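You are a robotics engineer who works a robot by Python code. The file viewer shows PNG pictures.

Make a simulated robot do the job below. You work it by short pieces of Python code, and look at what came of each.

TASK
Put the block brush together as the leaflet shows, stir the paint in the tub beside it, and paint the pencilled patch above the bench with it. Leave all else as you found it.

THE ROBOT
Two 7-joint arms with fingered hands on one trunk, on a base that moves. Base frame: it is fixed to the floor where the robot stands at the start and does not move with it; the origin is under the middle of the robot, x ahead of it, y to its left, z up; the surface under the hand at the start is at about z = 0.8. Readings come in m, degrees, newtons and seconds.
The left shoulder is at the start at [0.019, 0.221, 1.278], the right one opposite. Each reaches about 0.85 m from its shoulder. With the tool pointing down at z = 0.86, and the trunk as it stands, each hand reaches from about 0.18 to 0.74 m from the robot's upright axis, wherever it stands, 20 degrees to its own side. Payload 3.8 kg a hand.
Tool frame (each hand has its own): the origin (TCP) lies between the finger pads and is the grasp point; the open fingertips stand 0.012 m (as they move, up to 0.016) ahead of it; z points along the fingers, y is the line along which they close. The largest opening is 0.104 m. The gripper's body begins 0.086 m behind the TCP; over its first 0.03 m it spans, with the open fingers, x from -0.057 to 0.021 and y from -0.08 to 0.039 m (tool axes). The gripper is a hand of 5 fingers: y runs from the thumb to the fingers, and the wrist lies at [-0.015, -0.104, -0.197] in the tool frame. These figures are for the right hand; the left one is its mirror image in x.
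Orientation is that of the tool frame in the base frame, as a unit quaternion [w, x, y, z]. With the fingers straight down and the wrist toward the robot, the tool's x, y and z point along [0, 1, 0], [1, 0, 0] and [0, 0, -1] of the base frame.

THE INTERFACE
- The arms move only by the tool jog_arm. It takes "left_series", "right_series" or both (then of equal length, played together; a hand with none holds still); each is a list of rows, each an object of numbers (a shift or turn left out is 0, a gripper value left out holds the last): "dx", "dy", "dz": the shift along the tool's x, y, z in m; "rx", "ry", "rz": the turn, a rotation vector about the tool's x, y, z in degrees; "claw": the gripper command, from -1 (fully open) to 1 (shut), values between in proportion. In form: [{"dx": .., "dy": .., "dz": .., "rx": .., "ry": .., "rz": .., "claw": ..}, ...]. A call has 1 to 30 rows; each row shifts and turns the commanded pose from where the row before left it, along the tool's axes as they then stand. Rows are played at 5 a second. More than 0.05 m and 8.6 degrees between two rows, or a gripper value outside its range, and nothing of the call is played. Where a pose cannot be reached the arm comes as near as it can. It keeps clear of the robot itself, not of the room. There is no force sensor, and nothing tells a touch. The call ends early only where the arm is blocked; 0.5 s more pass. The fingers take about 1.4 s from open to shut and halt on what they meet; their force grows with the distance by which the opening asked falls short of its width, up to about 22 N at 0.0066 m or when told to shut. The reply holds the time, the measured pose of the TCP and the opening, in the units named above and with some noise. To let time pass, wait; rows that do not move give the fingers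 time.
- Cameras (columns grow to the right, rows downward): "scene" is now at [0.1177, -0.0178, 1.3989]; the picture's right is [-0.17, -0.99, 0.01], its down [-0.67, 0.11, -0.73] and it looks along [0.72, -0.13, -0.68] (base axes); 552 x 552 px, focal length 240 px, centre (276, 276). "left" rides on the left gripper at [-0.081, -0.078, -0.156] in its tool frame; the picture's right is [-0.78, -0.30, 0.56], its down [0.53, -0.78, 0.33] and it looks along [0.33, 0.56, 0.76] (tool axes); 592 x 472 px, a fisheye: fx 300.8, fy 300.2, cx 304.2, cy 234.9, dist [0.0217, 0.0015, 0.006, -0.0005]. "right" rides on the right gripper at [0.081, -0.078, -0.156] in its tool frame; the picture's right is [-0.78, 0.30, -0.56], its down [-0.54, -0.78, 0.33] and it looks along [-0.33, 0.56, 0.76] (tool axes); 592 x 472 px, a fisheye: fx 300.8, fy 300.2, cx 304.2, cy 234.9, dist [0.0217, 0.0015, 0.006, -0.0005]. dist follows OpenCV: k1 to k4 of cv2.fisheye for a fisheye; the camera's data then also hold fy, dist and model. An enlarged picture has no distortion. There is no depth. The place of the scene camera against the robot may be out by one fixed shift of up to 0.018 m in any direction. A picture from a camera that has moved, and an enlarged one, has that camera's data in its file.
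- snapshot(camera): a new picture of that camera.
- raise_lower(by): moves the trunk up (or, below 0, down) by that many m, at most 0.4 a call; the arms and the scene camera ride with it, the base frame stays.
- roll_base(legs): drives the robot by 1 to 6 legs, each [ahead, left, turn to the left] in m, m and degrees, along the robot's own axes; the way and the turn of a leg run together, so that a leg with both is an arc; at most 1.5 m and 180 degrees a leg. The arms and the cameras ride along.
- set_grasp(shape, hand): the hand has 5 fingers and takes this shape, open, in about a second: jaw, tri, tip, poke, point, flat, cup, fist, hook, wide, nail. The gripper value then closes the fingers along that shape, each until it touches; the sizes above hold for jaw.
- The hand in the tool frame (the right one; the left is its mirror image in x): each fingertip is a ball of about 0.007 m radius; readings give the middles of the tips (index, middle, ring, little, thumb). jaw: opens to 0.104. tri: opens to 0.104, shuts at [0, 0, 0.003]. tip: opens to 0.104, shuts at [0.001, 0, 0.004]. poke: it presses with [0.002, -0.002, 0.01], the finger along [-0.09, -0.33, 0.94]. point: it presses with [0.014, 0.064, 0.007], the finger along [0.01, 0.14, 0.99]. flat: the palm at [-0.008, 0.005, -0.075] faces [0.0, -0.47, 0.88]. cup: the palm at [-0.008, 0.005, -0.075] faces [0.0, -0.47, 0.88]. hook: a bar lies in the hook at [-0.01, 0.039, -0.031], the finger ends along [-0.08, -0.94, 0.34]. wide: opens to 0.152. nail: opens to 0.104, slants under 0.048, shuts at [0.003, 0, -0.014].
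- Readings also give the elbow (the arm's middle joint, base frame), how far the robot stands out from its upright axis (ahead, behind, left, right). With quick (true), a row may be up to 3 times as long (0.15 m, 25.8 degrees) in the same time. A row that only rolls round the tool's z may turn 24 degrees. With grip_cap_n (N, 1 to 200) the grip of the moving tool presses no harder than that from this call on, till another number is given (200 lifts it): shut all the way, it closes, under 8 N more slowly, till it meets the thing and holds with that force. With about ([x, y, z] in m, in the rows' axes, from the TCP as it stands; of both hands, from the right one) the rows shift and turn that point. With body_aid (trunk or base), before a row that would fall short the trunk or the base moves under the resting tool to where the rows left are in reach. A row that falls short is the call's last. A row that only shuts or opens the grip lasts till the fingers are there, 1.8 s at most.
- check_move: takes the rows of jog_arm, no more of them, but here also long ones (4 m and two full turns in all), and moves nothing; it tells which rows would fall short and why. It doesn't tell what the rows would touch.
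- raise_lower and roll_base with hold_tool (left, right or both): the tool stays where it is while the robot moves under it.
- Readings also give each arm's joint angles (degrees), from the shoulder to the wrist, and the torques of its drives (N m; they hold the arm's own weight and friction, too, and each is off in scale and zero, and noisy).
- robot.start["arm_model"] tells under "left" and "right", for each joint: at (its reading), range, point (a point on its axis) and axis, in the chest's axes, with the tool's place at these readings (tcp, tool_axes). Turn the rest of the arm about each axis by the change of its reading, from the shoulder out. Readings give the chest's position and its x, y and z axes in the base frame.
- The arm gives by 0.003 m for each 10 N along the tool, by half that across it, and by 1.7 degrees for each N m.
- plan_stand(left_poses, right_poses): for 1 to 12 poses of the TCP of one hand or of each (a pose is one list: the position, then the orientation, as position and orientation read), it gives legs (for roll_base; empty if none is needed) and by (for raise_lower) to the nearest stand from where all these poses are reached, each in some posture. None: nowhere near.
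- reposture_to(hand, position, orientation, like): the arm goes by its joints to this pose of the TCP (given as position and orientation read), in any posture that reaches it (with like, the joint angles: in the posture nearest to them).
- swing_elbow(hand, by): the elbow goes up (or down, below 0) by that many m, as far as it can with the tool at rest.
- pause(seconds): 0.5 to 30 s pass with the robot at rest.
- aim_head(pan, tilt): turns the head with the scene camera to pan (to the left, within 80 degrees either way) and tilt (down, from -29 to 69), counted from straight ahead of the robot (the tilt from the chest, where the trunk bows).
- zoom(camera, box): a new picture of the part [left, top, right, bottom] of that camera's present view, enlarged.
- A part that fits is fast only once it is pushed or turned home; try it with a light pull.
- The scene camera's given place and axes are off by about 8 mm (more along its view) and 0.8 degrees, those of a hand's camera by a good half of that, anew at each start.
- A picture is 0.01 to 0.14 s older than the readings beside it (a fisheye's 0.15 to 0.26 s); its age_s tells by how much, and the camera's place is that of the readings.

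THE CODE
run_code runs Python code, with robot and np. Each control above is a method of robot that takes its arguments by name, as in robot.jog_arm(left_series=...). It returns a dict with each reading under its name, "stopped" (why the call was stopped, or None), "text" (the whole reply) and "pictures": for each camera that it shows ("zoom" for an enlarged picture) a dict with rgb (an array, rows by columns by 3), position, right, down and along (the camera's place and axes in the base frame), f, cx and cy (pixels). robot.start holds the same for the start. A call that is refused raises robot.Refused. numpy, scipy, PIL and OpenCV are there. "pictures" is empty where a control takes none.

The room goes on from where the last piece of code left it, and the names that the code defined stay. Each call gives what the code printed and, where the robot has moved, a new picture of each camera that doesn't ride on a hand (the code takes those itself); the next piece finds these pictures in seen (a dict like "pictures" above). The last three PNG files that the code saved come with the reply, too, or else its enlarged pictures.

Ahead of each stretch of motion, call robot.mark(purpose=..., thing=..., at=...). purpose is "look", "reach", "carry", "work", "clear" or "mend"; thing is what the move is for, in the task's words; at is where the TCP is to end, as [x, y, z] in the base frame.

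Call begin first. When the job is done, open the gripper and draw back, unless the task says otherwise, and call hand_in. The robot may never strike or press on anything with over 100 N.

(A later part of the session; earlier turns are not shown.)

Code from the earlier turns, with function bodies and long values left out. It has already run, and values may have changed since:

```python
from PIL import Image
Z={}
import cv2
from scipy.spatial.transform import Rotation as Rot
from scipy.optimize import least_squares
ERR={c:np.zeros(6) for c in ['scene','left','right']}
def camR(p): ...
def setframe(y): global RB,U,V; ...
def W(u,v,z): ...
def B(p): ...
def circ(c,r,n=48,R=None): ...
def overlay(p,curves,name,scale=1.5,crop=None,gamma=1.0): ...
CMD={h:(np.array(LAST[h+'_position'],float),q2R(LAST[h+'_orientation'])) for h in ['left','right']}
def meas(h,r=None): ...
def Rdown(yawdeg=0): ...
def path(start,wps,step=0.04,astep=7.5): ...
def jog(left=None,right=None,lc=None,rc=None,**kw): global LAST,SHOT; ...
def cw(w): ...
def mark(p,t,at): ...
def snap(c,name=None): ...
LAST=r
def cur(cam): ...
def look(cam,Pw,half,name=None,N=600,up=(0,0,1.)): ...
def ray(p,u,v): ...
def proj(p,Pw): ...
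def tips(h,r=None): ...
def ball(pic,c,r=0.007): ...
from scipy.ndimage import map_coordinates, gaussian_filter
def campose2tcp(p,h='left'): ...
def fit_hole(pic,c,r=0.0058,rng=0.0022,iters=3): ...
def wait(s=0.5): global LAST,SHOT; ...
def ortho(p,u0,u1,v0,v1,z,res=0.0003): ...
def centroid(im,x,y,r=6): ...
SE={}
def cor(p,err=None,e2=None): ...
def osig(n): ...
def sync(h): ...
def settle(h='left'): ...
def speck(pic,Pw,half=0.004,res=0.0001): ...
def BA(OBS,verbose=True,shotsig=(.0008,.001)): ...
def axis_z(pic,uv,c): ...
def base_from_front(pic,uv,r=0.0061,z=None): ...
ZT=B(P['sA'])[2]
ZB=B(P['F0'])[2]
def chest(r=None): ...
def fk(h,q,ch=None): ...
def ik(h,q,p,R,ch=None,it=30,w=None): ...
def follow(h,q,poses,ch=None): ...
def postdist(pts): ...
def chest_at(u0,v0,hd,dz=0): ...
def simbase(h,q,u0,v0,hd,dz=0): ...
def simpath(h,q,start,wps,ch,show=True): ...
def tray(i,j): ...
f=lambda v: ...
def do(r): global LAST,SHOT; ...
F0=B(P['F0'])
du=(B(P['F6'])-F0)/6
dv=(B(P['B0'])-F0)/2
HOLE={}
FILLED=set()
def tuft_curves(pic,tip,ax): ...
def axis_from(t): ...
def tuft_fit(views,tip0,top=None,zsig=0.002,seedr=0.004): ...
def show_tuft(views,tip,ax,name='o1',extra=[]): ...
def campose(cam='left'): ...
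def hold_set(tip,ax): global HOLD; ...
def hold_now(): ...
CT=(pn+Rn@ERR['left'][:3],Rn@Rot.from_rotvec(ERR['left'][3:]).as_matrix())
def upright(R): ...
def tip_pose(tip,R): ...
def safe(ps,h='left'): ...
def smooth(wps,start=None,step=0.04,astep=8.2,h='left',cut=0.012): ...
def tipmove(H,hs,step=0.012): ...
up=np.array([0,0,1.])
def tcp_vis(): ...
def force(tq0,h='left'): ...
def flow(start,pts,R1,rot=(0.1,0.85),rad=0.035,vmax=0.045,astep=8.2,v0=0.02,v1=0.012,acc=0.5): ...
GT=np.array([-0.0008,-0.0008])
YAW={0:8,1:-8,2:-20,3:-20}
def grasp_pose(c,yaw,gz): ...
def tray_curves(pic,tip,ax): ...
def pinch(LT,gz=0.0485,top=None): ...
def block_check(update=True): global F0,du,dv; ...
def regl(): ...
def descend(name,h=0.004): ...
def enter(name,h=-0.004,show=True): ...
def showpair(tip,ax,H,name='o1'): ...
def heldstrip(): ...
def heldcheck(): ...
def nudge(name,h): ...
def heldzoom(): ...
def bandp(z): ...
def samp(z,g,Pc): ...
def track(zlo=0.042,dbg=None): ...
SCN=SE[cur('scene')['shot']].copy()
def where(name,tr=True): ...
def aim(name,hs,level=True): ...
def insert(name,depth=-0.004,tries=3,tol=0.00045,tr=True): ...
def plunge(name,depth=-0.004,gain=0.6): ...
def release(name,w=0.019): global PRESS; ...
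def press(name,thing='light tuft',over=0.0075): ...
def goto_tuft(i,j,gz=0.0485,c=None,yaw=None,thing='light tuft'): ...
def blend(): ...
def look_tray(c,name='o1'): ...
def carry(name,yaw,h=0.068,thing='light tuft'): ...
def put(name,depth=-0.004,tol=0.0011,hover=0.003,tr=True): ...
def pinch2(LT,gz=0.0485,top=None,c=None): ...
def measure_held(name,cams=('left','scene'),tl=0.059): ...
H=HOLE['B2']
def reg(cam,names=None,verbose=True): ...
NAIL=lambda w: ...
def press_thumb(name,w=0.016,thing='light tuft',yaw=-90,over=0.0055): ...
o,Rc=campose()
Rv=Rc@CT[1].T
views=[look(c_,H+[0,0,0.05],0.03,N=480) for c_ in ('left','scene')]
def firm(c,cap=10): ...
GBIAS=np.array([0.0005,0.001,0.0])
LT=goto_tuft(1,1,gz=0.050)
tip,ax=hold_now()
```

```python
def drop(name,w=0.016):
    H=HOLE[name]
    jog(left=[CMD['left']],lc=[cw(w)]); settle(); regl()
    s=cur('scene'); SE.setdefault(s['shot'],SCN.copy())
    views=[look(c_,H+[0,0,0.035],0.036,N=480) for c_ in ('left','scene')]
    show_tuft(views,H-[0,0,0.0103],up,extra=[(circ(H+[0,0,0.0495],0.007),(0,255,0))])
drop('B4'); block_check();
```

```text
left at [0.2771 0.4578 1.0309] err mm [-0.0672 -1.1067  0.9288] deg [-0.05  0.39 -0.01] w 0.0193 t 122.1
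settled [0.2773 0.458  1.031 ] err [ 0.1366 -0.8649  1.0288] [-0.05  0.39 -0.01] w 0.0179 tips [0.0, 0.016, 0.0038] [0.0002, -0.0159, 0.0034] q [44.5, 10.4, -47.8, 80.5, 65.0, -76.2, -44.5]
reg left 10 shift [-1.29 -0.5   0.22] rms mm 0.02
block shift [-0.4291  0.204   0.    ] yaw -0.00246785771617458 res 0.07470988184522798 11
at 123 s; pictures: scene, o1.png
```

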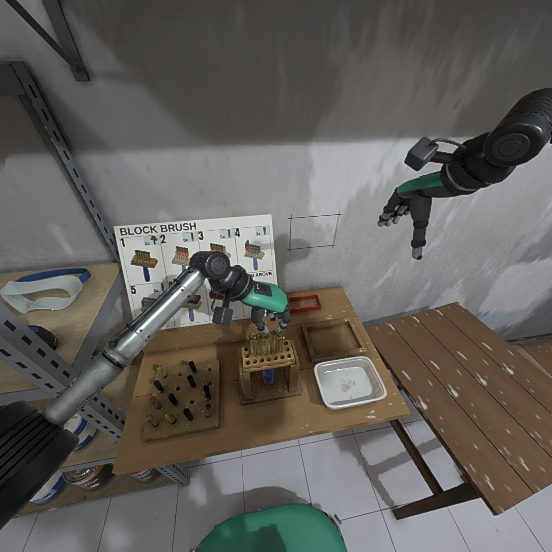

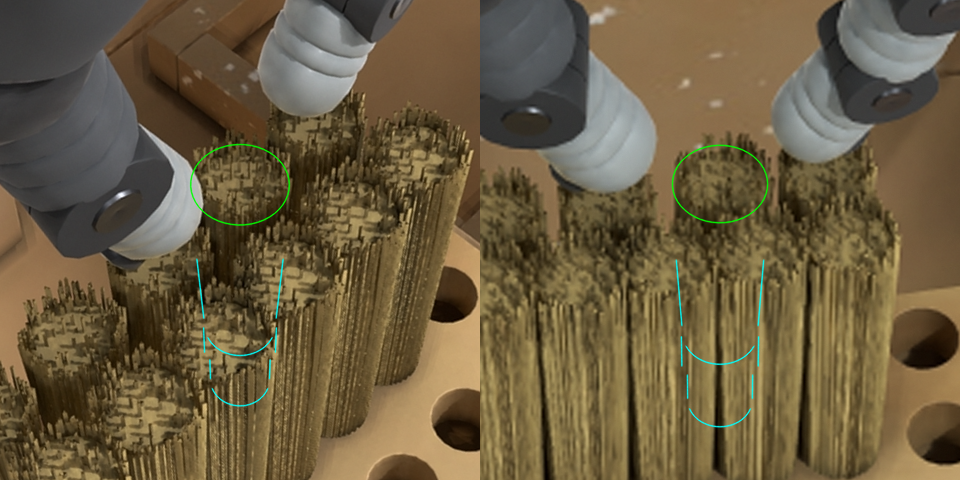

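```python
regl(); press_thumb('B4'); print('F-ish err above')
LT=goto_tuft(0,0,gz=0.049)
if pinch2(LT,0.049) and firm(tray(0,0)):
    carry('F1',-90); measure_held('F1',tl=0.0595)
```

```text
reg left 10 shift [-1.68 -0.28  0.1 ] rms mm 0.05
left at [0.2963 0.4575 1.0316] err mm [-0.6301 -0.9959  5.1499] deg [ 0.09 -0.04  0.01] w 0.0167 t 124.4
F-ish err above
post 0.114 ikerr 0.0000 [ 11.  29. -27.  90.   8. -57.  39.]
left at [-0.0326  0.5     0.8724] err mm [-0.9184  0.7421  0.8009] deg [ 0.04  0.32 -0.36] w 0.0216 t 128.1
settled [-0.0325  0.5001  0.8728] err [-0.7515  0.891   1.2009] [ 0.04  0.32 -0.36] w 0.0216 tips [0.0005, 0.0188, 0.004] [0.0001, -0.0199, 0.003] q [10.4, 28.2, -25.7, 90.7, 8.1, -57.2, 37.2]
rim vs grid [-1.2271  1.7507] tilt [ 2.9301 -2.1552] score 59 axis in tool [-0.4177 -0.6644] tcp z 50.131965125554956
corr [-0.5571  0.1427 -1.132 ]
left at [-0.0328  0.5003  0.872 ] err mm [-0.5661  0.8962  1.5329] deg [ 0.04  0.32 -0.36] w 0.0087 t 130.1
gap 0.023100000000000002 [-0.0003  0.0112  0.004 ] [-0.0001 -0.0119  0.0027]
left at [-0.0328  0.5003  0.872 ] err mm [-0.5291  0.9891  1.5329] deg [ 0.11  0.23 -0.36] w 0.0077 t 130.7
gap 0.023100000000000002
post 0.090 ikerr 0.0000 [ 45.  19. -44.  97.  69. -85. -35.]
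left at [0.2314 0.4189 1.0958] err mm [ 1.1965 -2.3713 -0.4905] deg [ 0.02  0.11 -0.13] w 0.0077 t 134.5
settled [0.2315 0.4191 1.0958] err [ 1.2704 -2.1854 -0.4905] [ 0.11 -0.02 -0.13] w 0.0077 tips [-0.0003, 0.0112, 0.004] [-0.0001, -0.0119, 0.0027] q [44.1, 19.0, -43.9, 98.4, 68.6, -85.9, -35.0]
reg left 10 shift [-0.74 -0.37 -0.85] rms mm 0.03
reg scene 11 shift [ 1.72 -1.77 -0.54] rms mm 0.02
held: tip in tool [-0.512  -2.6775 59.3775] tilt [-0.1105  3.2008]
score 178 tip-hole [-0.211  -0.9069 67.1724] tilt [ 3.3357 -0.0937]
at 135 s; pictures: scene, o1.png, o2.png
```

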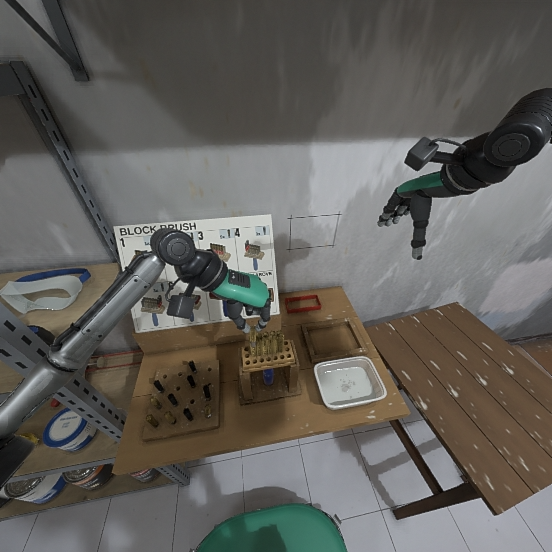

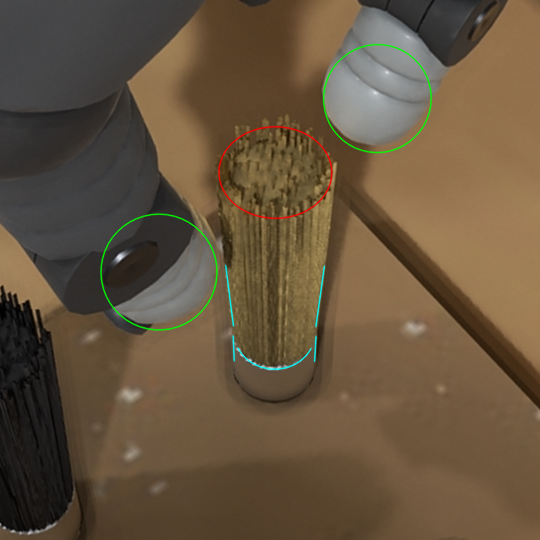

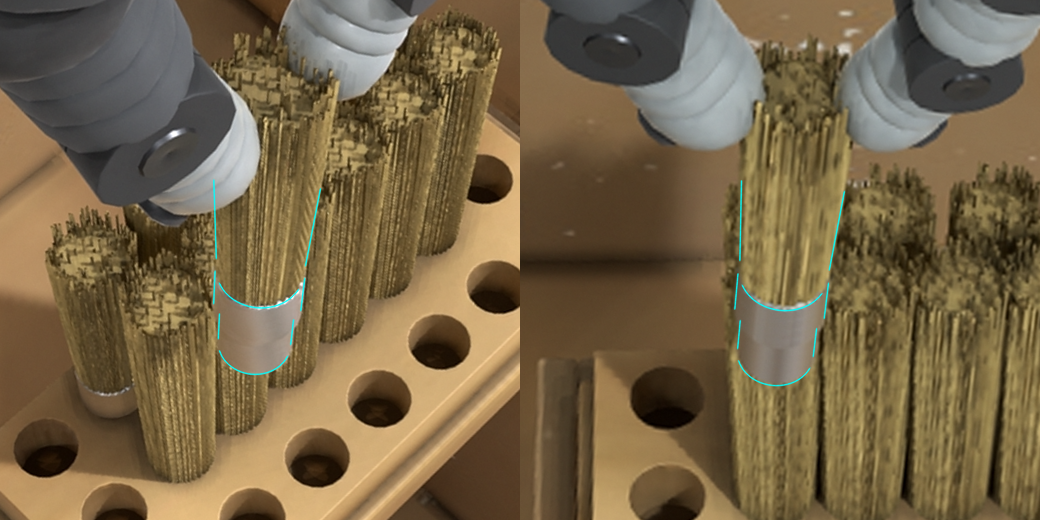

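```python
ZLO=0.026
def where(name,tr=True):
    reg('left',[n for n in HOLE if n not in FILLED and n!=name and n not in ('B1','B2','B3','B4','B5')])
    if tr: track(ZLO)
    tip,ax=hold_now(); d=B(tip-HOLE[name]); print('tip-hole',(d*1e3).round(2),'tilt',np.degrees(B(ax)[:2]).round(2)); return d
def regl(skip=None):
    return reg('left',[n for n in HOLE if n not in FILLED and n!=skip])
d=put('F1')
if d[2]<-0.0028: release('F1')
else: tip,ax=hold_now(); showpair(tip,ax,HOLE['F1'])
```

```text
left at [0.2274 0.4194 1.0322] err mm [ 0.4145 -2.9561  0.0194] deg [-0.02  0.32 -0.01] w 0.0077 t 136.1
settled [0.2274 0.4194 1.0318] err [ 0.4514 -2.8632 -0.3806] [ 0.14  0.53 -0.01] w 0.0077 tips [-0.0003, 0.0112, 0.004] [-0.0001, -0.0119, 0.0027] q [37.1, 20.5, -44.3, 95.0, 67.9, -77.9, -43.0]
reg left 9 shift [-0.69 -1.68 -0.17] rms mm 0.03
track [-0.   -0.    0.02 -0.14  0.12 -0.12] ncc [0.94 0.86] tip moved (tool) [0.11 0.14 0.03]
tip-hole [0.04 0.56 3.97] tilt [ 0.16 -0.19]
left at [0.2256 0.4202 1.0237] err mm [-1.3799 -1.729  -0.5097] deg [-0.01  0.32 -0.13] w 0.0077 t 137.4
settled [0.2256 0.4203 1.0239] err [-1.3429 -1.6361 -0.3097] [ 0.1   0.3  -0.12] w 0.0077 tips [-0.0003, 0.0112, 0.004] [-0.0001, -0.0119, 0.0027] q [36.6, 20.6, -44.5, 94.4, 67.7, -77.2, -43.8]
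reg left 9 shift [-0.21 -0.77 -0.98] rms mm 0.02
track [-0.05  0.05  0.01 -0.87 -0.16 -0.3 ] ncc [0.93 0.86] tip moved (tool) [-0.23  0.92  0.05]
tip-hole [ 0.16  0.6  -4.39] tilt [-0.67  0.1 ]
left at [0.2262 0.4209 1.0371] err mm [-0.7685 -1.0036  1.4394] deg [-0.02  0.32 -0.01] w 0.0167 t 139.9
settled [0.226 0.421 1.037] err [-0.9543 -0.9297  1.3394] [ 0.14  0.53 -0.12] w 0.0167 tips [0.0005, 0.0172, 0.0054] [-0.0003, -0.0167, 0.0031] q [37.4, 20.6, -44.2, 95.3, 68.1, -78.3, -42.6]
reg left 9 shift [-0.52 -0.1  -0.57] rms mm 0.03
at 140 s; pictures: scene, o1.png
```

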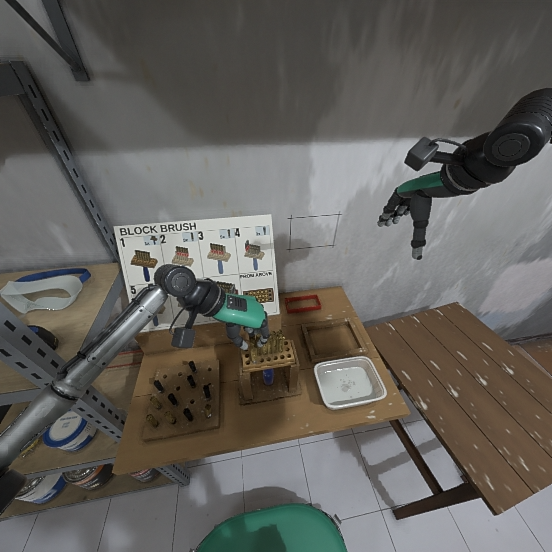

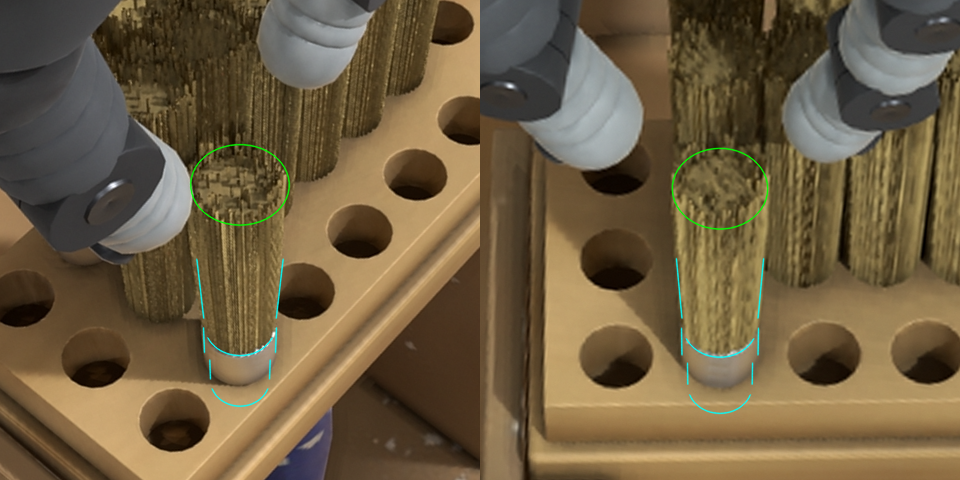

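```python
def carry(name,yaw,h=0.068,thing='light tuft'):
    H=HOLE[name]; R=Rdown(yaw); st=CMD['left']; b=B(st[0])
    end=H+[0,0,h]-R@np.array([-0.001,-0.002,0.0595])+W(0.001,0.002,0.001); e=B(end); zc=ZB+0.058+0.077
    mark('carry',thing,H+[0,0,0.055])
    pts=[st[0]+[0,0,0.09],W(min(b[0]+0.09,0.15),(b[1]+e[1])/2,zc),end]
    ps=flow(st,pts,R,rot=(0.3 if b[0]<0.03 else 0.12,0.97),rad=[0.045,0.05],v0=0.008,v1=0.02)
    assert safe(ps)
    jog(left=ps); settle()
def press_thumb(name,w=0.016,thing='light tuft',yaw=-90,over=0.0055):
    H=HOLE[name]; p,R=CMD['left']; e=np.r_[(p-tcp_vis())[:2],0.0005]
    R2=Rdown(yaw)@Rot.from_euler('x',-5,degrees=True).as_matrix(); tq0=np.array(LAST['left_joint torques'])
    top=H+[0,0,0.0495]+e-R2@(NAIL(w)+[0,0.001,0]); mark('work',thing,top)
    ps=[(np.r_[p[:2],top[2]+0.007],R)] if p[2]<top[2]+0.003 else []
    ps+=[(top+[0,0,0.007],R2),(top+[0,0,0.001],R2)]
    jog(left=ps+[(top-[0,0,0.0025],R2),(top-[0,0,over],R2),(top-[0,0,over],R2)])
    p2,R3=meas('left'); print('PRESS F',force(tq0).round(1),'nail',(B(p2+R3@(np.array(LAST['left_fingertips'][4])+[0,-0.0047,0.0093])-H)*1e3).round(1))
    FILLED.add(name)
def fetch(i,j,name,gz=0.049,yaw=-90,thing='light tuft'):
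    LT=goto_tuft(i,j,gz=gz,thing=thing)
    if pinch2(LT,gz) and firm(tray(i,j)):
        carry(name,yaw,thing=thing); return measure_held(name,tl=gz+0.0105)
press_thumb('F1',w=0.018)
fetch(2,0,'F3')
```

```text
left at [0.2456 0.4209 1.032 ] err mm [-2.0049 -0.67    5.5499] deg [0.26 0.28 0.13] w 0.0187 t 141.8
PRESS F [ 3.1  0.9 -9.3] nail [-1.8  2.4 49.4]
post 0.152 ikerr 0.0000 [ -6.  33. -21. 107.   3. -59.  42.]
left at [-0.0327  0.4139  0.8718] err mm [-0.3544 -1.0867  0.2009] deg [-0.16  0.02 -0.36] w 0.0208 t 145.5
settled [-0.0327  0.4138  0.872 ] err [-0.3913 -1.1796  0.4009] [-0.16  0.02 -0.36] w 0.0208 tips [-0.0003, 0.0178, 0.0035] [0.0001, -0.0197, 0.0026] q [-7.5, 31.3, -19.5, 107.8, 3.5, -58.6, 39.9]
rim vs grid [0.6113 1.8301] tilt [ 0.9184 -1.6678] score 59 axis in tool [-2.0923  0.9323] tcp z 49.27317481946136
corr [ 1.0182  1.8631 -0.2732]
left at [-0.0313  0.4159  0.873 ] err mm [-0.0209 -0.9045  1.6741] deg [-0.16  0.02 -0.36] w 0.0049 t 147.5
gap 0.0238 [-0.0007  0.011   0.0053] [-0.0003 -0.0128  0.0025]
left at [-0.0313  0.416   0.8731] err mm [ 0.016  -0.8116  1.7741] deg [-0.16  0.02 -0.36] w 0.0038 t 148.3
gap 0.0228
post 0.152 ikerr 0.0000 [ 44.  12. -43.  94.  63. -88. -35.]
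left at [0.2619 0.4189 1.0949] err mm [-0.9567 -2.8654 -2.0905] deg [ 0.02  0.11 -0.37] w 0.0039 t 152.6
settled [0.2621 0.419  1.0947] err [-0.697  -2.7534 -2.2905] [ 0.    0.   -0.37] w 0.0039 tips [-0.0007, 0.011, 0.0053] [-0.0007, -0.0118, 0.0031] q [43.3, 12.1, -43.0, 95.0, 63.4, -87.5, -34.9]
reg left 9 shift [-0.27 -0.7  -2.09] rms mm 0.03
reg scene 10 shift [ 1.77 -1.79 -0.73] rms mm 0.03
held: tip in tool [-0.669  -2.5291 59.7534] tilt [-0.4677  2.1565]
score 181 tip-hole [-0.6394 -1.1651 66.0653] tilt [ 2.2593 -0.2958]
at 153 s; pictures: scene, o1.png, o2.png
```

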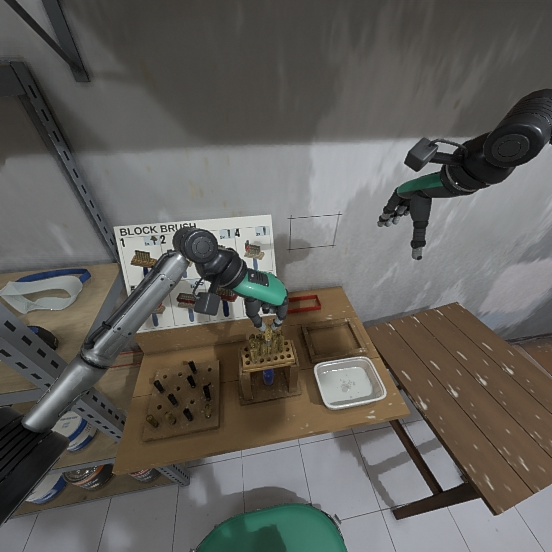

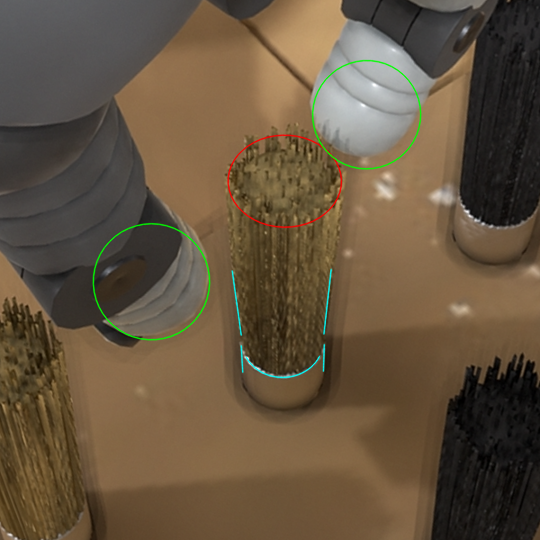

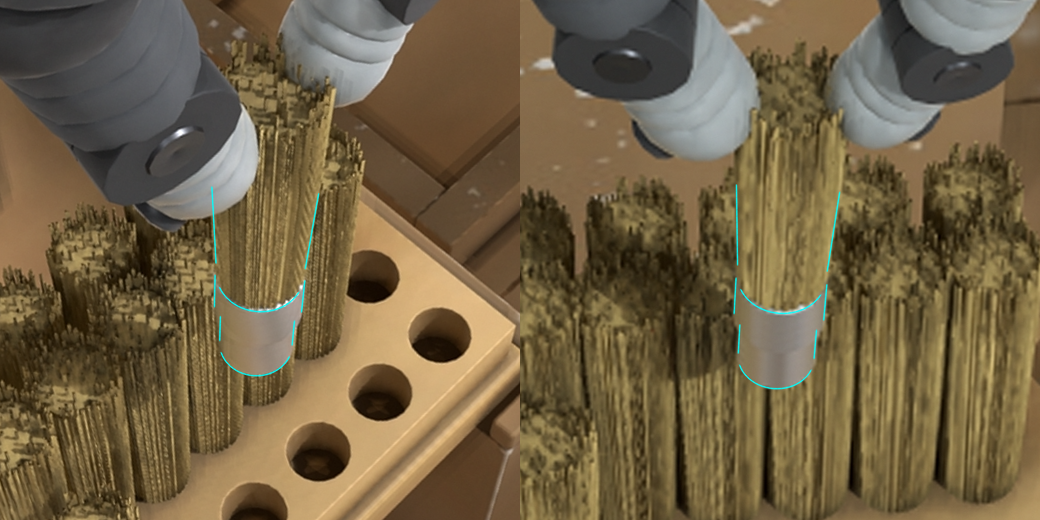

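```python
def drop(name,w=0.016):
    H=HOLE[name]
    jog(left=[CMD['left']],lc=[cw(w)]); settle(); regl(name)
    s=cur('scene'); SE.setdefault(s['shot'],SCN.copy())
    views=[look(c_,H+[0,0,0.03],0.036,N=440) for c_ in ('left','scene')]
    show_tuft(views,H-[0,0,0.0103],up,extra=[(circ(H+[0,0,0.0495],0.007),(0,255,0))])
def place(name):
    d=put(name)
    if d[2]<-0.0026: drop(name); return True
    tip,ax=hold_now(); showpair(tip,ax,HOLE[name]); print('NOT IN'); return False
place('F3')
```

```text
left at [0.2617 0.4207 1.0343] err mm [ 0.6092 -2.5567  0.3222] deg [ 0.27  0.28 -0.37] w 0.0036 t 154.2
settled [0.2616 0.4207 1.0346] err [ 0.5162 -2.5197  0.6222] [ 0.27  0.28 -0.37] w 0.0036 tips [-0.0007, 0.011, 0.0053] [-0.0001, -0.0121, 0.0046] q [37.4, 13.5, -44.0, 91.6, 62.3, -80.0, -41.7]
reg left 8 shift [-1.67  0.08 -0.92] rms mm 0.02
track [ 0.07 -0.31 -0.03 -0.29 -0.05  0.53] ncc [0.93 0.86] tip moved (tool) [ 0.04 -0.01 -0.02]
tip-hole [-0.14  0.8   4.99] tilt [-0.2  -0.36]
left at [0.2612 0.42   1.0239] err mm [ 0.0303 -2.6631 -1.091 ] deg [ 0.27  0.28 -0.23] w 0.0036 t 155.5
settled [0.2612 0.4199 1.024 ] err [-0.0067 -2.756  -0.991 ] [ 0.27  0.28 -0.37] w 0.0036 tips [-0.0007, 0.011, 0.0053] [-0.0001, -0.0121, 0.0046] q [36.7, 13.6, -44.4, 91.0, 62.0, -79.0, -42.5]
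reg left 8 shift [-0.5  -0.36  0.47] rms mm 0.03
track [ 0.09 -0.29 -0.01 -0.34 -0.01  0.53] ncc [0.93 0.86] tip moved (tool) [0.1  0.05 0.01]
tip-hole [-0.09  0.19 -4.24] tilt [-0.08 -0.51]
left at [0.2612 0.4199 1.0241] err mm [-0.0067 -2.756  -0.891 ] deg [ 0.27  0.28 -0.37] w 0.0167 t 157.6
settled [0.2612 0.4199 1.0241] err [-0.0067 -2.756  -0.891 ] [ 0.27  0.28 -0.37] w 0.0166 tips [-0.0004, 0.0152, 0.0041] [-0.0002, -0.0161, 0.002] q [36.7, 13.6, -44.4, 91.0, 62.0, -79.0, -42.5]
reg left 7 shift [-0.53 -0.38  0.45] rms mm 0.03
at 158 s; pictures: scene, o1.png
```

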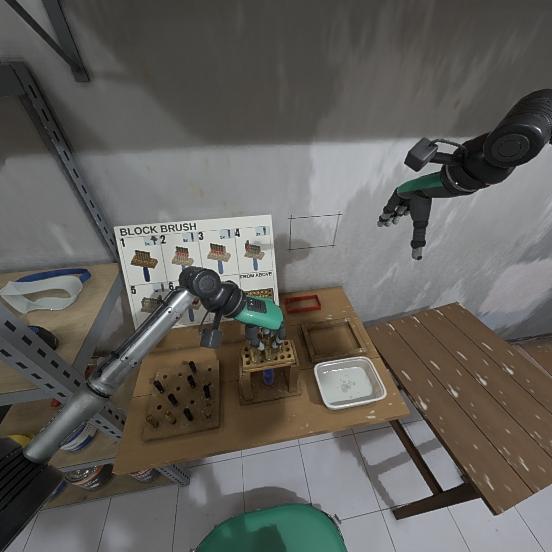

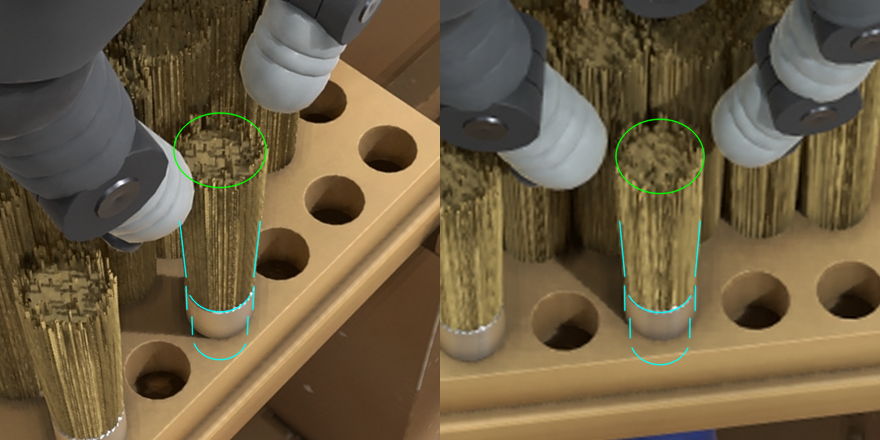

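```python
def fit_tray_tilted(views,c,top0):
    global tuft_curves
    keep=tuft_curves
    def tc(pic,tip,ax):
        C=keep(pic,tip,ax); o=cor(pic)['position']; d=tip+ax*0.04-o; d-=ax*(d@ax); d/=np.linalg.norm(d); sd=np.cross(ax,d); k=np.linspace(0,1,12)[:,None]
        return [C[0],C[3],C[4],C[6],C[7]]+[(tip+ax*(0.042+0.016*k)+s*sd*(0.0067+0.0006*k),'e') for s in(-1,1)]
    tuft_curves=tc
    try:
        best=None
        for off in [(0,0),(0.004,0),(-0.004,0),(0,0.004),(0,-0.004)]:
            r=tuft_fit(views,W(*c,ZT-0.0095),top0+W(*off,0),zsig=0.0005,seedr=0.002)
            if best is None or r[2]>best[2]: best=r
        tip,ax,sc_=best
        ims=[overlay(v,[x for x,k in tc(v,tip,ax)]+[(circ(tip+ax*0.06,0.007),(255,0,0))],None,scale=1) for v in views]
    finally: tuft_curves=keep
    print(B(tip)[:2]-c,'top',B(tip+ax*0.056)[:2]-c,np.degrees(B(ax)[:2]),sc_); return tip,ax,ims
def recrop(p,Pw,half,N=400):
    q=cor(p); a=Pw-q['position']; D=np.linalg.norm(a); a/=D; rt=np.cross(a,[0,0,1.]); rt/=np.linalg.norm(rt); M=camR(q).T@np.stack([rt,np.cross(a,rt),a],1)
    f=N/2*D/half; c0=(N-1)/2; Kv=np.array([[f,0,c0],[0,f,c0],[0,0,1]]); Kz=np.array([[p['f'],0,p['cx']],[0,p['f'],p['cy']],[0,0,1]])
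    im=cv2.warpPerspective(p['rgb'],Kz@p.get('M',np.eye(3)).T@M@np.linalg.inv(Kv),(N,N),flags=cv2.INTER_CUBIC|cv2.WARP_INVERSE_MAP)
    v=dict(p); v.update(rgb=im,M=M,f=f,cx=c0,cy=c0); return v
rows=[];TILT={}
for (i,j),t0_ in [((3,3),W(0.008,0.004,0)),((2,3),W(0.0,0.004,0))]:
    c=tray(i,j); ctr=W(*c,ZT+0.028)
    views=[recrop(Z['l9_tray'],ctr,0.035),recrop(Z['l_r90t'],ctr,0.035),recrop(Z['s_r90t'],ctr,0.035)]
    tip,ax,ims=fit_tray_tilted(views,c,W(*c,ZT+0.045)+t0_); TILT[(i,j)]=(tip,ax)
    v=look('scene',ctr,0.035,N=400); ims.append(overlay(v,[x for x,k in tuft_curves(v,tip,ax)]+[(circ(tip+ax*0.06,0.007),(255,0,0))],None,scale=1))
    rows.append(np.concatenate(ims,1))
Image.fromarray(np.concatenate(rows,0)).resize((1280,640)).save('o1.png')
```

```text
[-0.0005  0.001 ] top [0.0089 0.0009] [ 9.6358 -0.1174] 217.1824902358725
[-0.0004 -0.001 ] top [0.0016 0.0076] [2.0599 8.847 ] 262.47372704170886
at 158 s; pictures: o1.png
```

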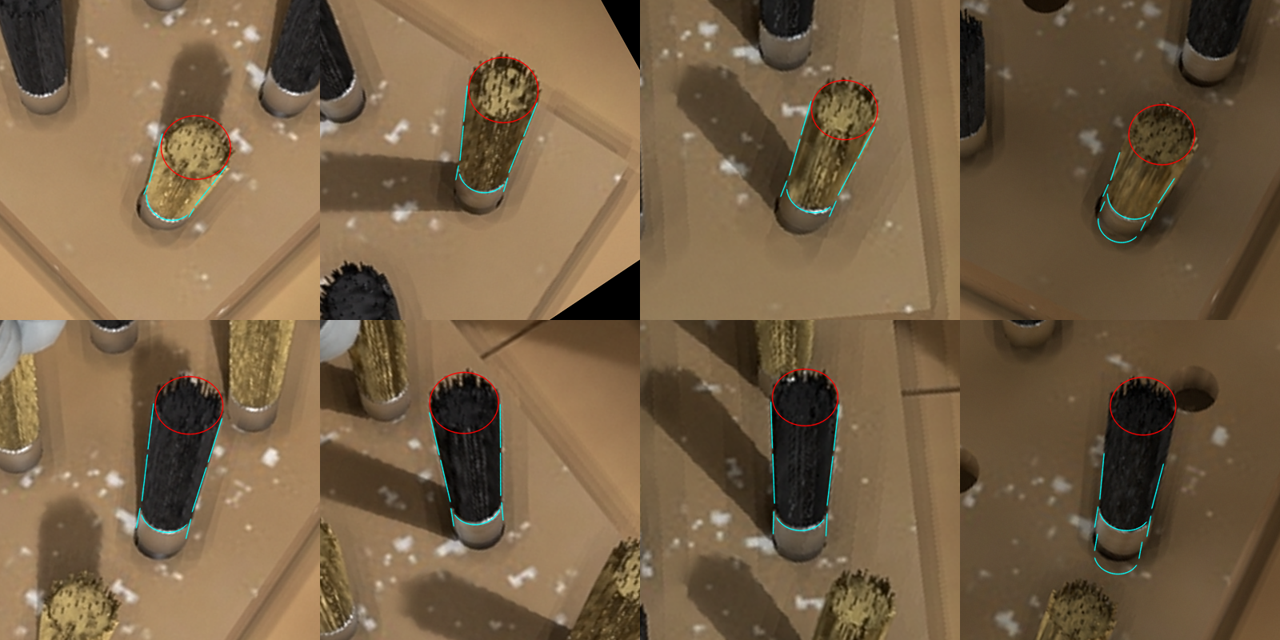

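```python
def goto_tilted(i,j,gz=0.049,thing='light tuft',yaw=None):
    tip,ax=TILT[(i,j)]; R=Rot.from_rotvec(np.cross([0,0,1.],ax)).as_matrix()@Rdown(YAW[j] if yaw is None else yaw)
    g=tip+ax*(0.010+gz)-R@np.r_[GT,0]+W(*GBIAS); st=CMD['left']; b=B(st[0]); zc=max(b[2],ZB+0.085)
    ps=flow(st,[W(b[0],b[1],zc+0.004),W(0.15,(b[1]+B(g)[1])/2,zc),g+ax*0.06,g],R,rot=(0.05,0.88),rad=[0.012,0.04,0.04],v0=0.015)
    assert safe(ps); mark('reach',thing,g)
    jog(left=ps,lc=[None,cw(0.023)]+[None]*(len(ps)-2)); settle(); blend()
    v=look('left',tip+ax*0.04,0.036,N=500)
    t2,a2,ims=fit_tray_tilted([v],tray(i,j),tip+ax*0.055)
    rim=t2+a2*0.02; top=rim+ax*0.035; o,Rc=campose(); Rv=Rc@CT[1].T; tv=tcp_vis(); t=tv+np.array(LAST['left_fingertips'])@Rv.T
    print('rim moved',B(rim-(tip+ax*0.02))*1e3,'axis in tool',Rv.T@(top-tv)*1e3)
    overlay(v,[tuft_curves(v,rim-ax*0.02,ax)[0][0],(circ(rim+ax*0.0395,0.007,R=Rv),(255,0,0)),(ball(v,t[0]),(0,255,0)),(ball(v,t[4]),(0,255,0))],'o1',scale=1)
    return Rv@(Rv.T@(top-tv)-np.r_[GT,gz+0.010-0.055])
press_thumb('F3')
dT=goto_tilted(3,3); print(B(dT)*1e3)
```

```text
left at [0.2778 0.4205 1.0309] err mm [-1.6084 -2.4617  4.5371] deg [ 0.37  0.15 -0.34] w 0.0169 t 159.3
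PRESS F [ 3.7  0.8 -8.8] nail [-0.2  1.7 48.9]
post 0.176 ikerr 0.0000 [  4.  29. -43. 109.  -1. -65.  29.]
left at [0.1025 0.3749 0.8703] err mm [-1.1641 -0.912  -0.9118] deg [-0.09  0.07 -0.3 ] w 0.0211 t 162.1
settled [0.1026 0.375  0.8707] err [-1.0902 -0.7262 -0.5118] [-0.09  0.07 -0.3 ] w 0.0211 tips [0.0005, 0.0182, 0.0046] [0.0001, -0.019, 0.0028] q [3.3, 29.4, -43.5, 109.7, -0.7, -64.8, 28.9]
[0.0006 0.0006] top [0.011 0.   ] [10.6363 -0.5709] 86.33187134650184
rim moved [ 1.433  -0.5554  0.2858] axis in tool [-2.0746 -0.8351  2.4677]
[ 1.4242 -0.4816  1.3089]
at 163 s; pictures: scene, o1.png
```

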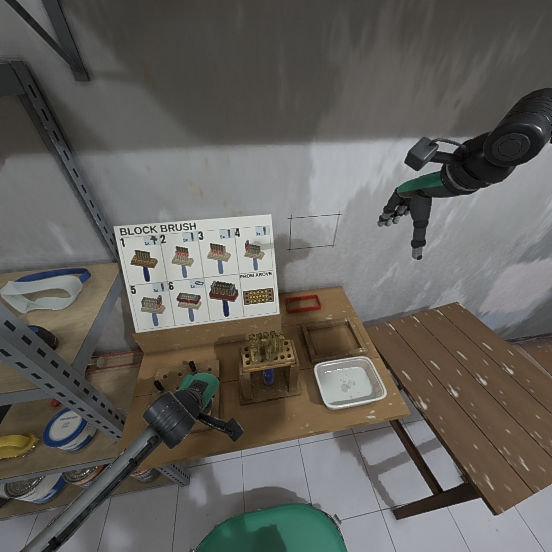

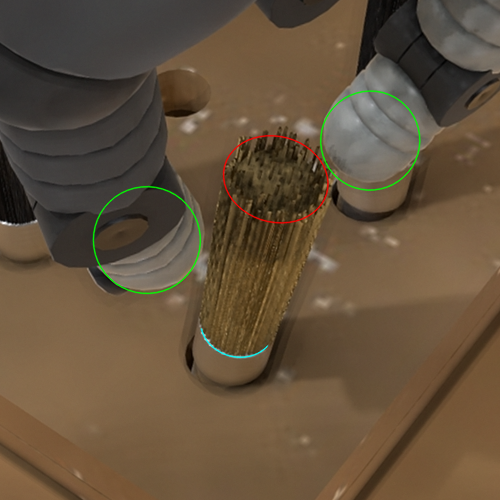

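```python
def carry(name,yaw,h=0.068,thing='light tuft'):
    H=HOLE[name]; R=Rdown(yaw)@Rot.from_euler('x',-2.2,degrees=True).as_matrix(); st=CMD['left']; b=B(st[0])
    end=H+[0,0,h]-R@np.array([-0.001,-0.0023,0.0595])+W(0.0008,0.0028,0.001); e=B(end); zc=ZB+0.058+0.077
    mark('carry',thing,H+[0,0,0.055])
    pts=[st[0]-st[1][:,2]*0.09,W(min(b[0]+0.09,0.15),(b[1]+e[1])/2,zc),end]
    ps=flow(st,pts,R,rot=(0.3 if b[0]<0.03 else 0.12,0.97),rad=[0.045,0.05],v0=0.008,v1=0.02)
    assert safe(ps)
    jog(left=ps); settle()
def pinch_d(d):
    p,R=CMD['left']; assert np.linalg.norm(d)<0.005
    jog(left=[(p+d,R),(p+d,R)],lc=[None,1.0],grip_cap_n=5)
    ft=np.array(LAST['left_fingertips']); gap=ft[0,1]-ft[4,1]; print('gap',gap); return 0.0215<gap<0.0265
if pinch_d(dT) and firm(None):
    carry('F5',-90); measure_held('F5',tl=0.0595)
```

```text
left at [0.1038 0.374  0.8719] err mm [-1.3054 -1.2636 -0.6207] deg [-0.11  0.07 -0.46] w 0.0081 t 164.1
gap 0.024300000000000002
left at [0.1038 0.3741 0.8719] err mm [-1.2685 -1.1707 -0.6207] deg [-0.11  0.07 -0.46] w 0.0085 t 164.9
gap 0.0228
post 0.164 ikerr 0.0000 [ 46.  10. -46.  91.  64. -83. -34.]
left at [0.2926 0.4214 1.0951] err mm [-0.8507 -1.5778 -1.9349] deg [ 0.02  0.45 -0.24] w 0.0086 t 167.9
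settled [0.2925 0.4216 1.0949] err [-0.8697 -1.355  -2.1349] [ 0.02  0.45 -0.13] w 0.0086 tips [-0.0022, 0.0111, 0.0049] [-0.0017, -0.0117, 0.0028] q [47.3, 11.3, -48.3, 91.9, 66.0, -81.7, -32.8]
reg left 8 shift [-0.81 -1.84 -1.63] rms mm 0.02
reg scene 9 shift [ 1.53 -1.78 -0.62] rms mm 0.02
held: tip in tool [-2.2996  1.4271 60.1362] tilt [ 0.3905 -2.0969]
score 167 tip-hole [ 2.5323 -1.8463 66.4975] tilt [-3.847   0.4674]
at 168 s; pictures: scene, o2.png
```

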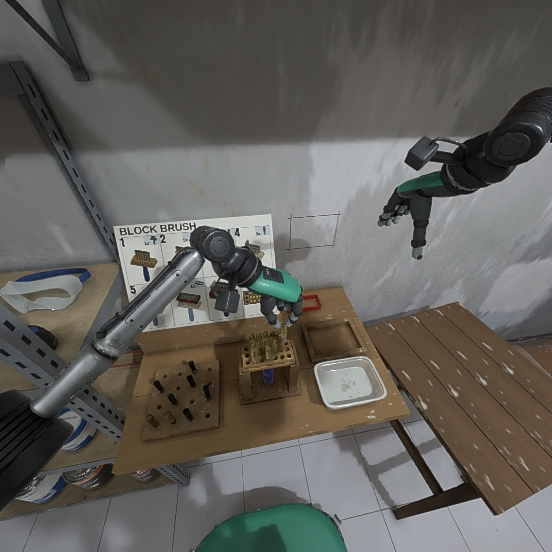

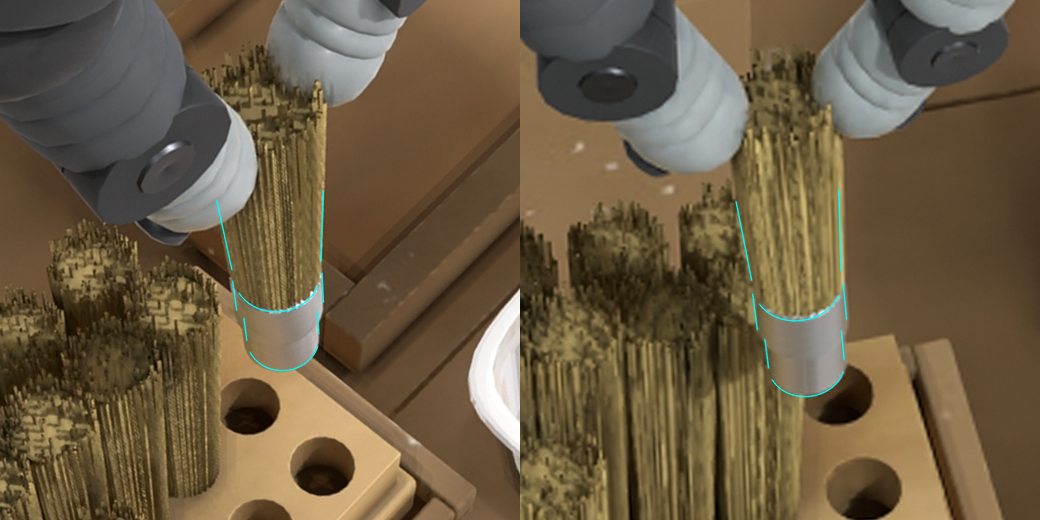

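```python
place('F5')
```

```text
left at [0.2961 0.4233 1.032 ] err mm [ 1.2056 -1.0139 -1.6379] deg [ 0.1   0.11 -0.23] w 0.0086 t 169.6
settled [0.2955 0.4218 1.0328] err [ 0.5773 -2.5936 -0.8379] [ 0.1   0.11 -0.23] w 0.0086 tips [-0.0022, 0.0111, 0.0049] [-0.0017, -0.0117, 0.0028] q [44.5, 10.4, -52.8, 86.7, 61.6, -77.2, -36.1]
reg left 6 shift [-1.51 -1.08 -1.01] rms mm 0.03
track [ 0.02  0.06  0.03 -0.2   0.03 -0.01] ncc [0.93 0.89] tip moved (tool) [0.05 0.26 0.02]
tip-hole [1.77 0.66 2.77] tilt [-0.52 -0.29]
left at [0.2935 0.4229 1.0326] err mm [-0.0338 -0.9388 -0.4713] deg [ 0.1   0.11 -0.12] w 0.0086 t 170.5
settled [0.2937 0.4228 1.0325] err [ 0.2449 -1.0497 -0.5713] [ 0.1   0.11 -0.23] w 0.0086 tips [-0.0022, 0.0111, 0.0049] [-0.0017, -0.0117, 0.0028] q [44.4, 10.7, -52.7, 87.1, 61.7, -77.2, -36.1]
reg left 6 shift [-2.39  0.04 -0.83] rms mm 0.02
track [ 0.03  0.06  0.04 -0.21  0.04 -0.05] ncc [0.93 0.9 ] tip moved (tool) [0.07 0.27 0.04]
tip-hole [-0.28  0.41  2.35] tilt [-0.45 -0.18]
left at [0.2943 0.4219 1.0257] err mm [ 0.5724 -1.616  -1.0219] deg [ 0.1   0.11 -0.23] w 0.0086 t 171.8
settled [0.2943 0.4219 1.0258] err [ 0.5724 -1.616  -0.9219] [ 0.1   0.11 -0.23] w 0.0086 tips [-0.0022, 0.0111, 0.0049] [-0.0017, -0.0117, 0.0028] q [43.9, 10.8, -53.0, 86.7, 61.4, -76.6, -36.6]
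reg left 6 shift [-0.48 -0.36 -0.41] rms mm 0.02
track [ 0.03  0.06  0.04 -0.2   0.03 -0.06] ncc [0.92 0.9 ] tip moved (tool) [0.06 0.26 0.04]
tip-hole [-0.15 -0.27 -3.66] tilt [-0.48 -0.33]
left at [0.2942 0.422  1.0258] err mm [ 0.4795 -1.5791 -0.9219] deg [ 0.1   0.11 -0.23] w 0.0141 t 173.6
settled [0.2943 0.4219 1.0258] err [ 0.5724 -1.616  -0.9219] [ 0.1   0.11 -0.23] w 0.0142 tips [0.0, 0.0146, 0.0038] [0.0002, -0.016, 0.0026] q [43.9, 10.8, -53.0, 86.7, 61.4, -76.6, -36.6]
reg left 6 shift [-0.5  -0.34 -0.38] rms mm 0.02
at 174 s; pictures: scene, o1.png
```

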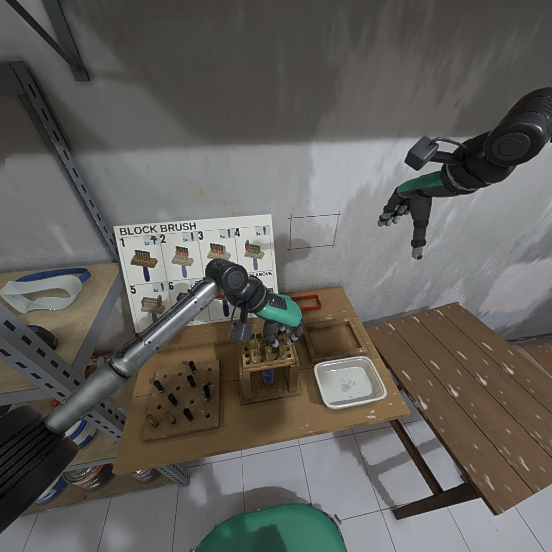

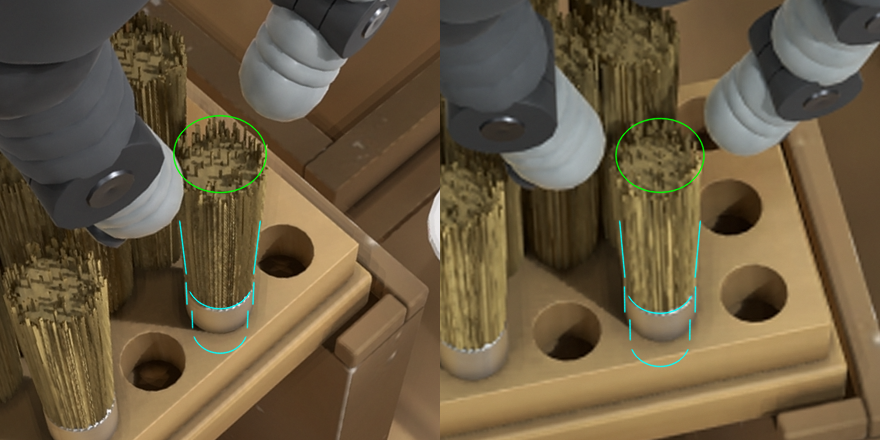

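```python
press_thumb('F5')
fetch(3,0,'F2',gz=0.0505)
```

```text
left at [0.3124 0.4219 1.0315] err mm [ 0.2258 -1.3998  5.1371] deg [ 0.32 -0.08 -0.2 ] w 0.0149 t 175.5
PRESS F [  1.6   1.2 -10.7] nail [ 1.6  3.3 48.8]
post 0.176 ikerr 0.0000 [-12.  40. -24. 114.   1. -58.  51.]
left at [-0.0332  0.3728  0.8717] err mm [-0.5961 -0.0709 -1.3991] deg [ 0.09  0.07 -0.2 ] w 0.0216 t 179.1
settled [-0.0331  0.3725  0.8718] err [-0.4842 -0.3307 -1.2991] [ 0.09  0.07 -0.2 ] w 0.0216 tips [0.0003, 0.0187, 0.0045] [0.0002, -0.0202, 0.0033] q [-12.9, 39.5, -22.9, 114.9, 1.4, -58.3, 49.9]
rim vs grid [1.0671 0.6409] tilt [-0.6469  0.8941] score 59 axis in tool [-2.3801 -0.8224] tcp z 49.52569572288612
corr [1.4835 0.1634 0.9743]
left at [-0.0336  0.3721  0.8734] err mm [-2.4682 -0.9407 -0.6734] deg [ 0.02  0.16 -0.2 ] w 0.0073 t 181.0
gap 0.0238 [-0.0003  0.0111  0.004 ] [ 0.0001 -0.0127  0.0029]
left at [-0.0336  0.3723  0.8734] err mm [-2.4872 -0.718  -0.6734] deg [ 0.09  0.07 -0.2 ] w 0.0073 t 181.8
gap 0.0229
post 0.147 ikerr 0.0000 [ 44.  18. -44.  97.  69. -83. -35.]
left at [0.2429 0.4195 1.096 ] err mm [-1.2816 -2.8127 -1.0349] deg [ 0.16 -0.05 -0.37] w 0.0066 t 186.1
settled [0.2433 0.4197 1.096 ] err [-0.8919 -2.6448 -1.0349] [ 0.05 -0.03 -0.24] w 0.0067 tips [-0.0014, 0.0095, 0.0034] [-0.0018, -0.0121, 0.0025] q [44.1, 18.1, -44.4, 97.3, 69.3, -83.5, -35.6]
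reg left 6 shift [-2.06 -0.71 -1.28] rms mm 0.04
reg scene 8 shift [ 1.73 -1.58 -0.81] rms mm 0.03
held: tip in tool [-1.9241 -3.8132 62.0152] tilt [0.0198 3.3444]
score 185 tip-hole [-1.4176 -0.9359 64.158 ] tilt [ 1.1711 -0.1131]
at 187 s; pictures: scene, o1.png, o2.png
```

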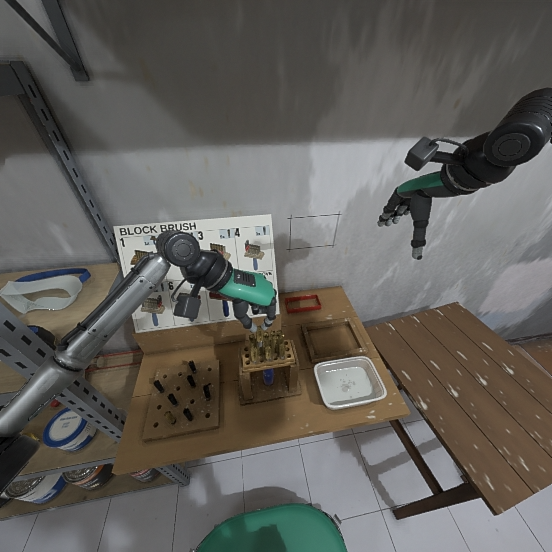

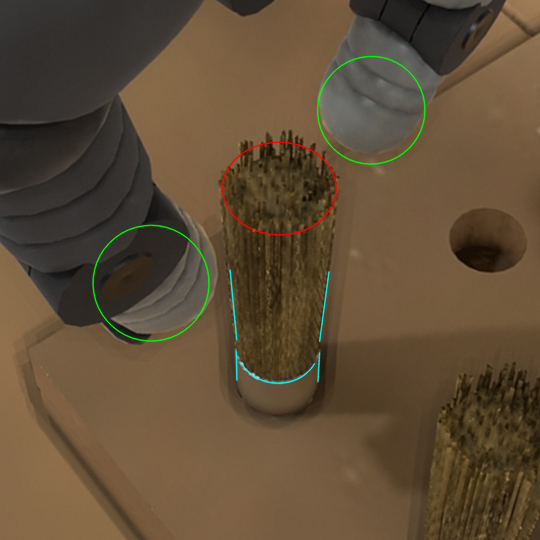

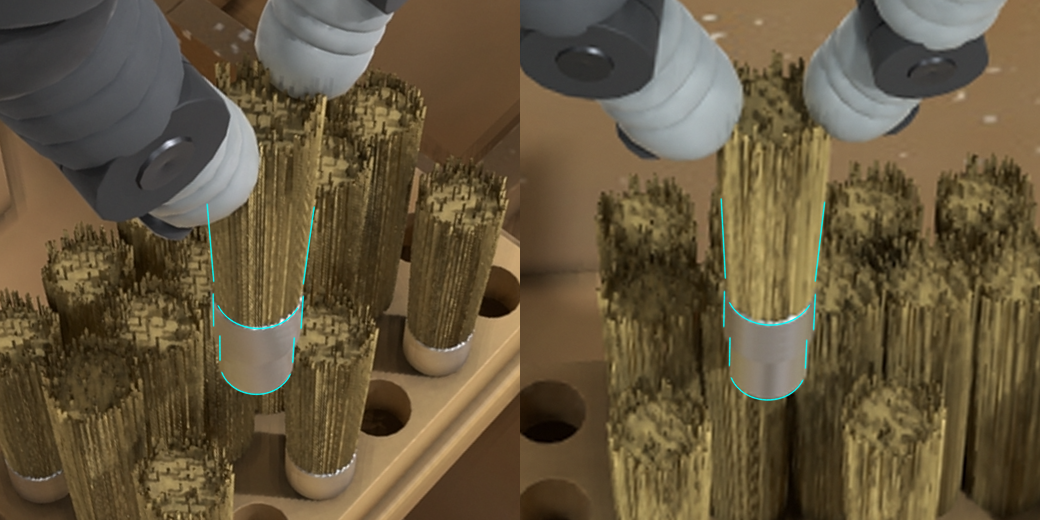

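```python
def place_gap(name):
    d=put(name,depth=-0.0018,tol=0.0009)
    if np.hypot(d[0],d[1])<0.0006 and d[2]<0.0022: drop(name); return True
    tip,ax=hold_now(); showpair(tip,ax,HOLE[name]); print('NOT CENTRED'); return False
ZLO=0.038
place_gap('F2')
```

```text
left at [0.2455 0.4213 1.0342] err mm [-0.1586 -1.961  -1.6769] deg [ 0.07  0.09 -0.24] w 0.0076 t 187.9
settled [0.2455 0.4212 1.0345] err [-0.1026 -2.0909 -1.3769] [ 0.05 -0.03 -0.24] w 0.0065 tips [-0.0013, 0.0101, 0.004] [-0.0013, -0.0118, 0.0028] q [39.4, 18.2, -46.8, 93.2, 66.7, -77.4, -41.1]
reg left 5 shift [-0.79 -0.49 -1.45] rms mm 0.03
track [ 0.19 -0.59 -0.03 -1.11  0.07  7.35] ncc [0.62 0.75] tip moved (tool) [0.62 0.55 0.02]
tip-hole [1.09 0.45 3.15] tilt [ 0.01 -0.55]
left at [0.2442 0.4198 1.0339] err mm [-0.5498 -3.1478 -1.0226] deg [ 0.05 -0.03 -0.24] w 0.0064 t 188.8
settled [0.2442 0.4198 1.034 ] err [-0.5498 -3.1478 -0.9226] [ 0.05 -0.03 -0.24] w 0.0064 tips [-0.0013, 0.0101, 0.004] [-0.0013, -0.0118, 0.0028] q [39.2, 18.4, -46.8, 93.4, 66.7, -77.4, -41.1]
reg left 5 shift [-1.44 -0.18 -0.01] rms mm 0.03
track [-0.29 -0.77 -0.02 -3.1   0.07  5.5 ] ncc [0.67 0.76] tip moved (tool) [-0.06  2.34  0.07]
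tip-hole [ 1.84 -0.89  2.81] tilt [-2.07 -0.32]
left at [0.2457 0.4218 1.0341] err mm [ 0.496  -2.3777 -0.1878] deg [ 0.32  0.13 -0.27] w 0.0064 t 189.9
settled [0.2457 0.4221 1.0336] err [ 0.5139 -2.062  -0.6878] [ 0.32  0.13 -0.27] w 0.0065 tips [-0.0016, 0.0097, 0.004] [-0.0024, -0.0116, 0.0031] q [40.5, 17.6, -47.8, 92.4, 65.7, -78.7, -40.1]
reg left 5 shift [-1.63 -1.6  -0.2 ] rms mm 0.05
track [-0.27 -0.72 -0.02 -2.98  0.02  5.26] ncc [0.72 0.76] tip moved (tool) [-0.09  2.26  0.08]
tip-hole [-0.92  0.1   2.25] tilt [ 0.14 -0.11]
NOT CENTRED
at 190 s; pictures: scene, o1.png
```

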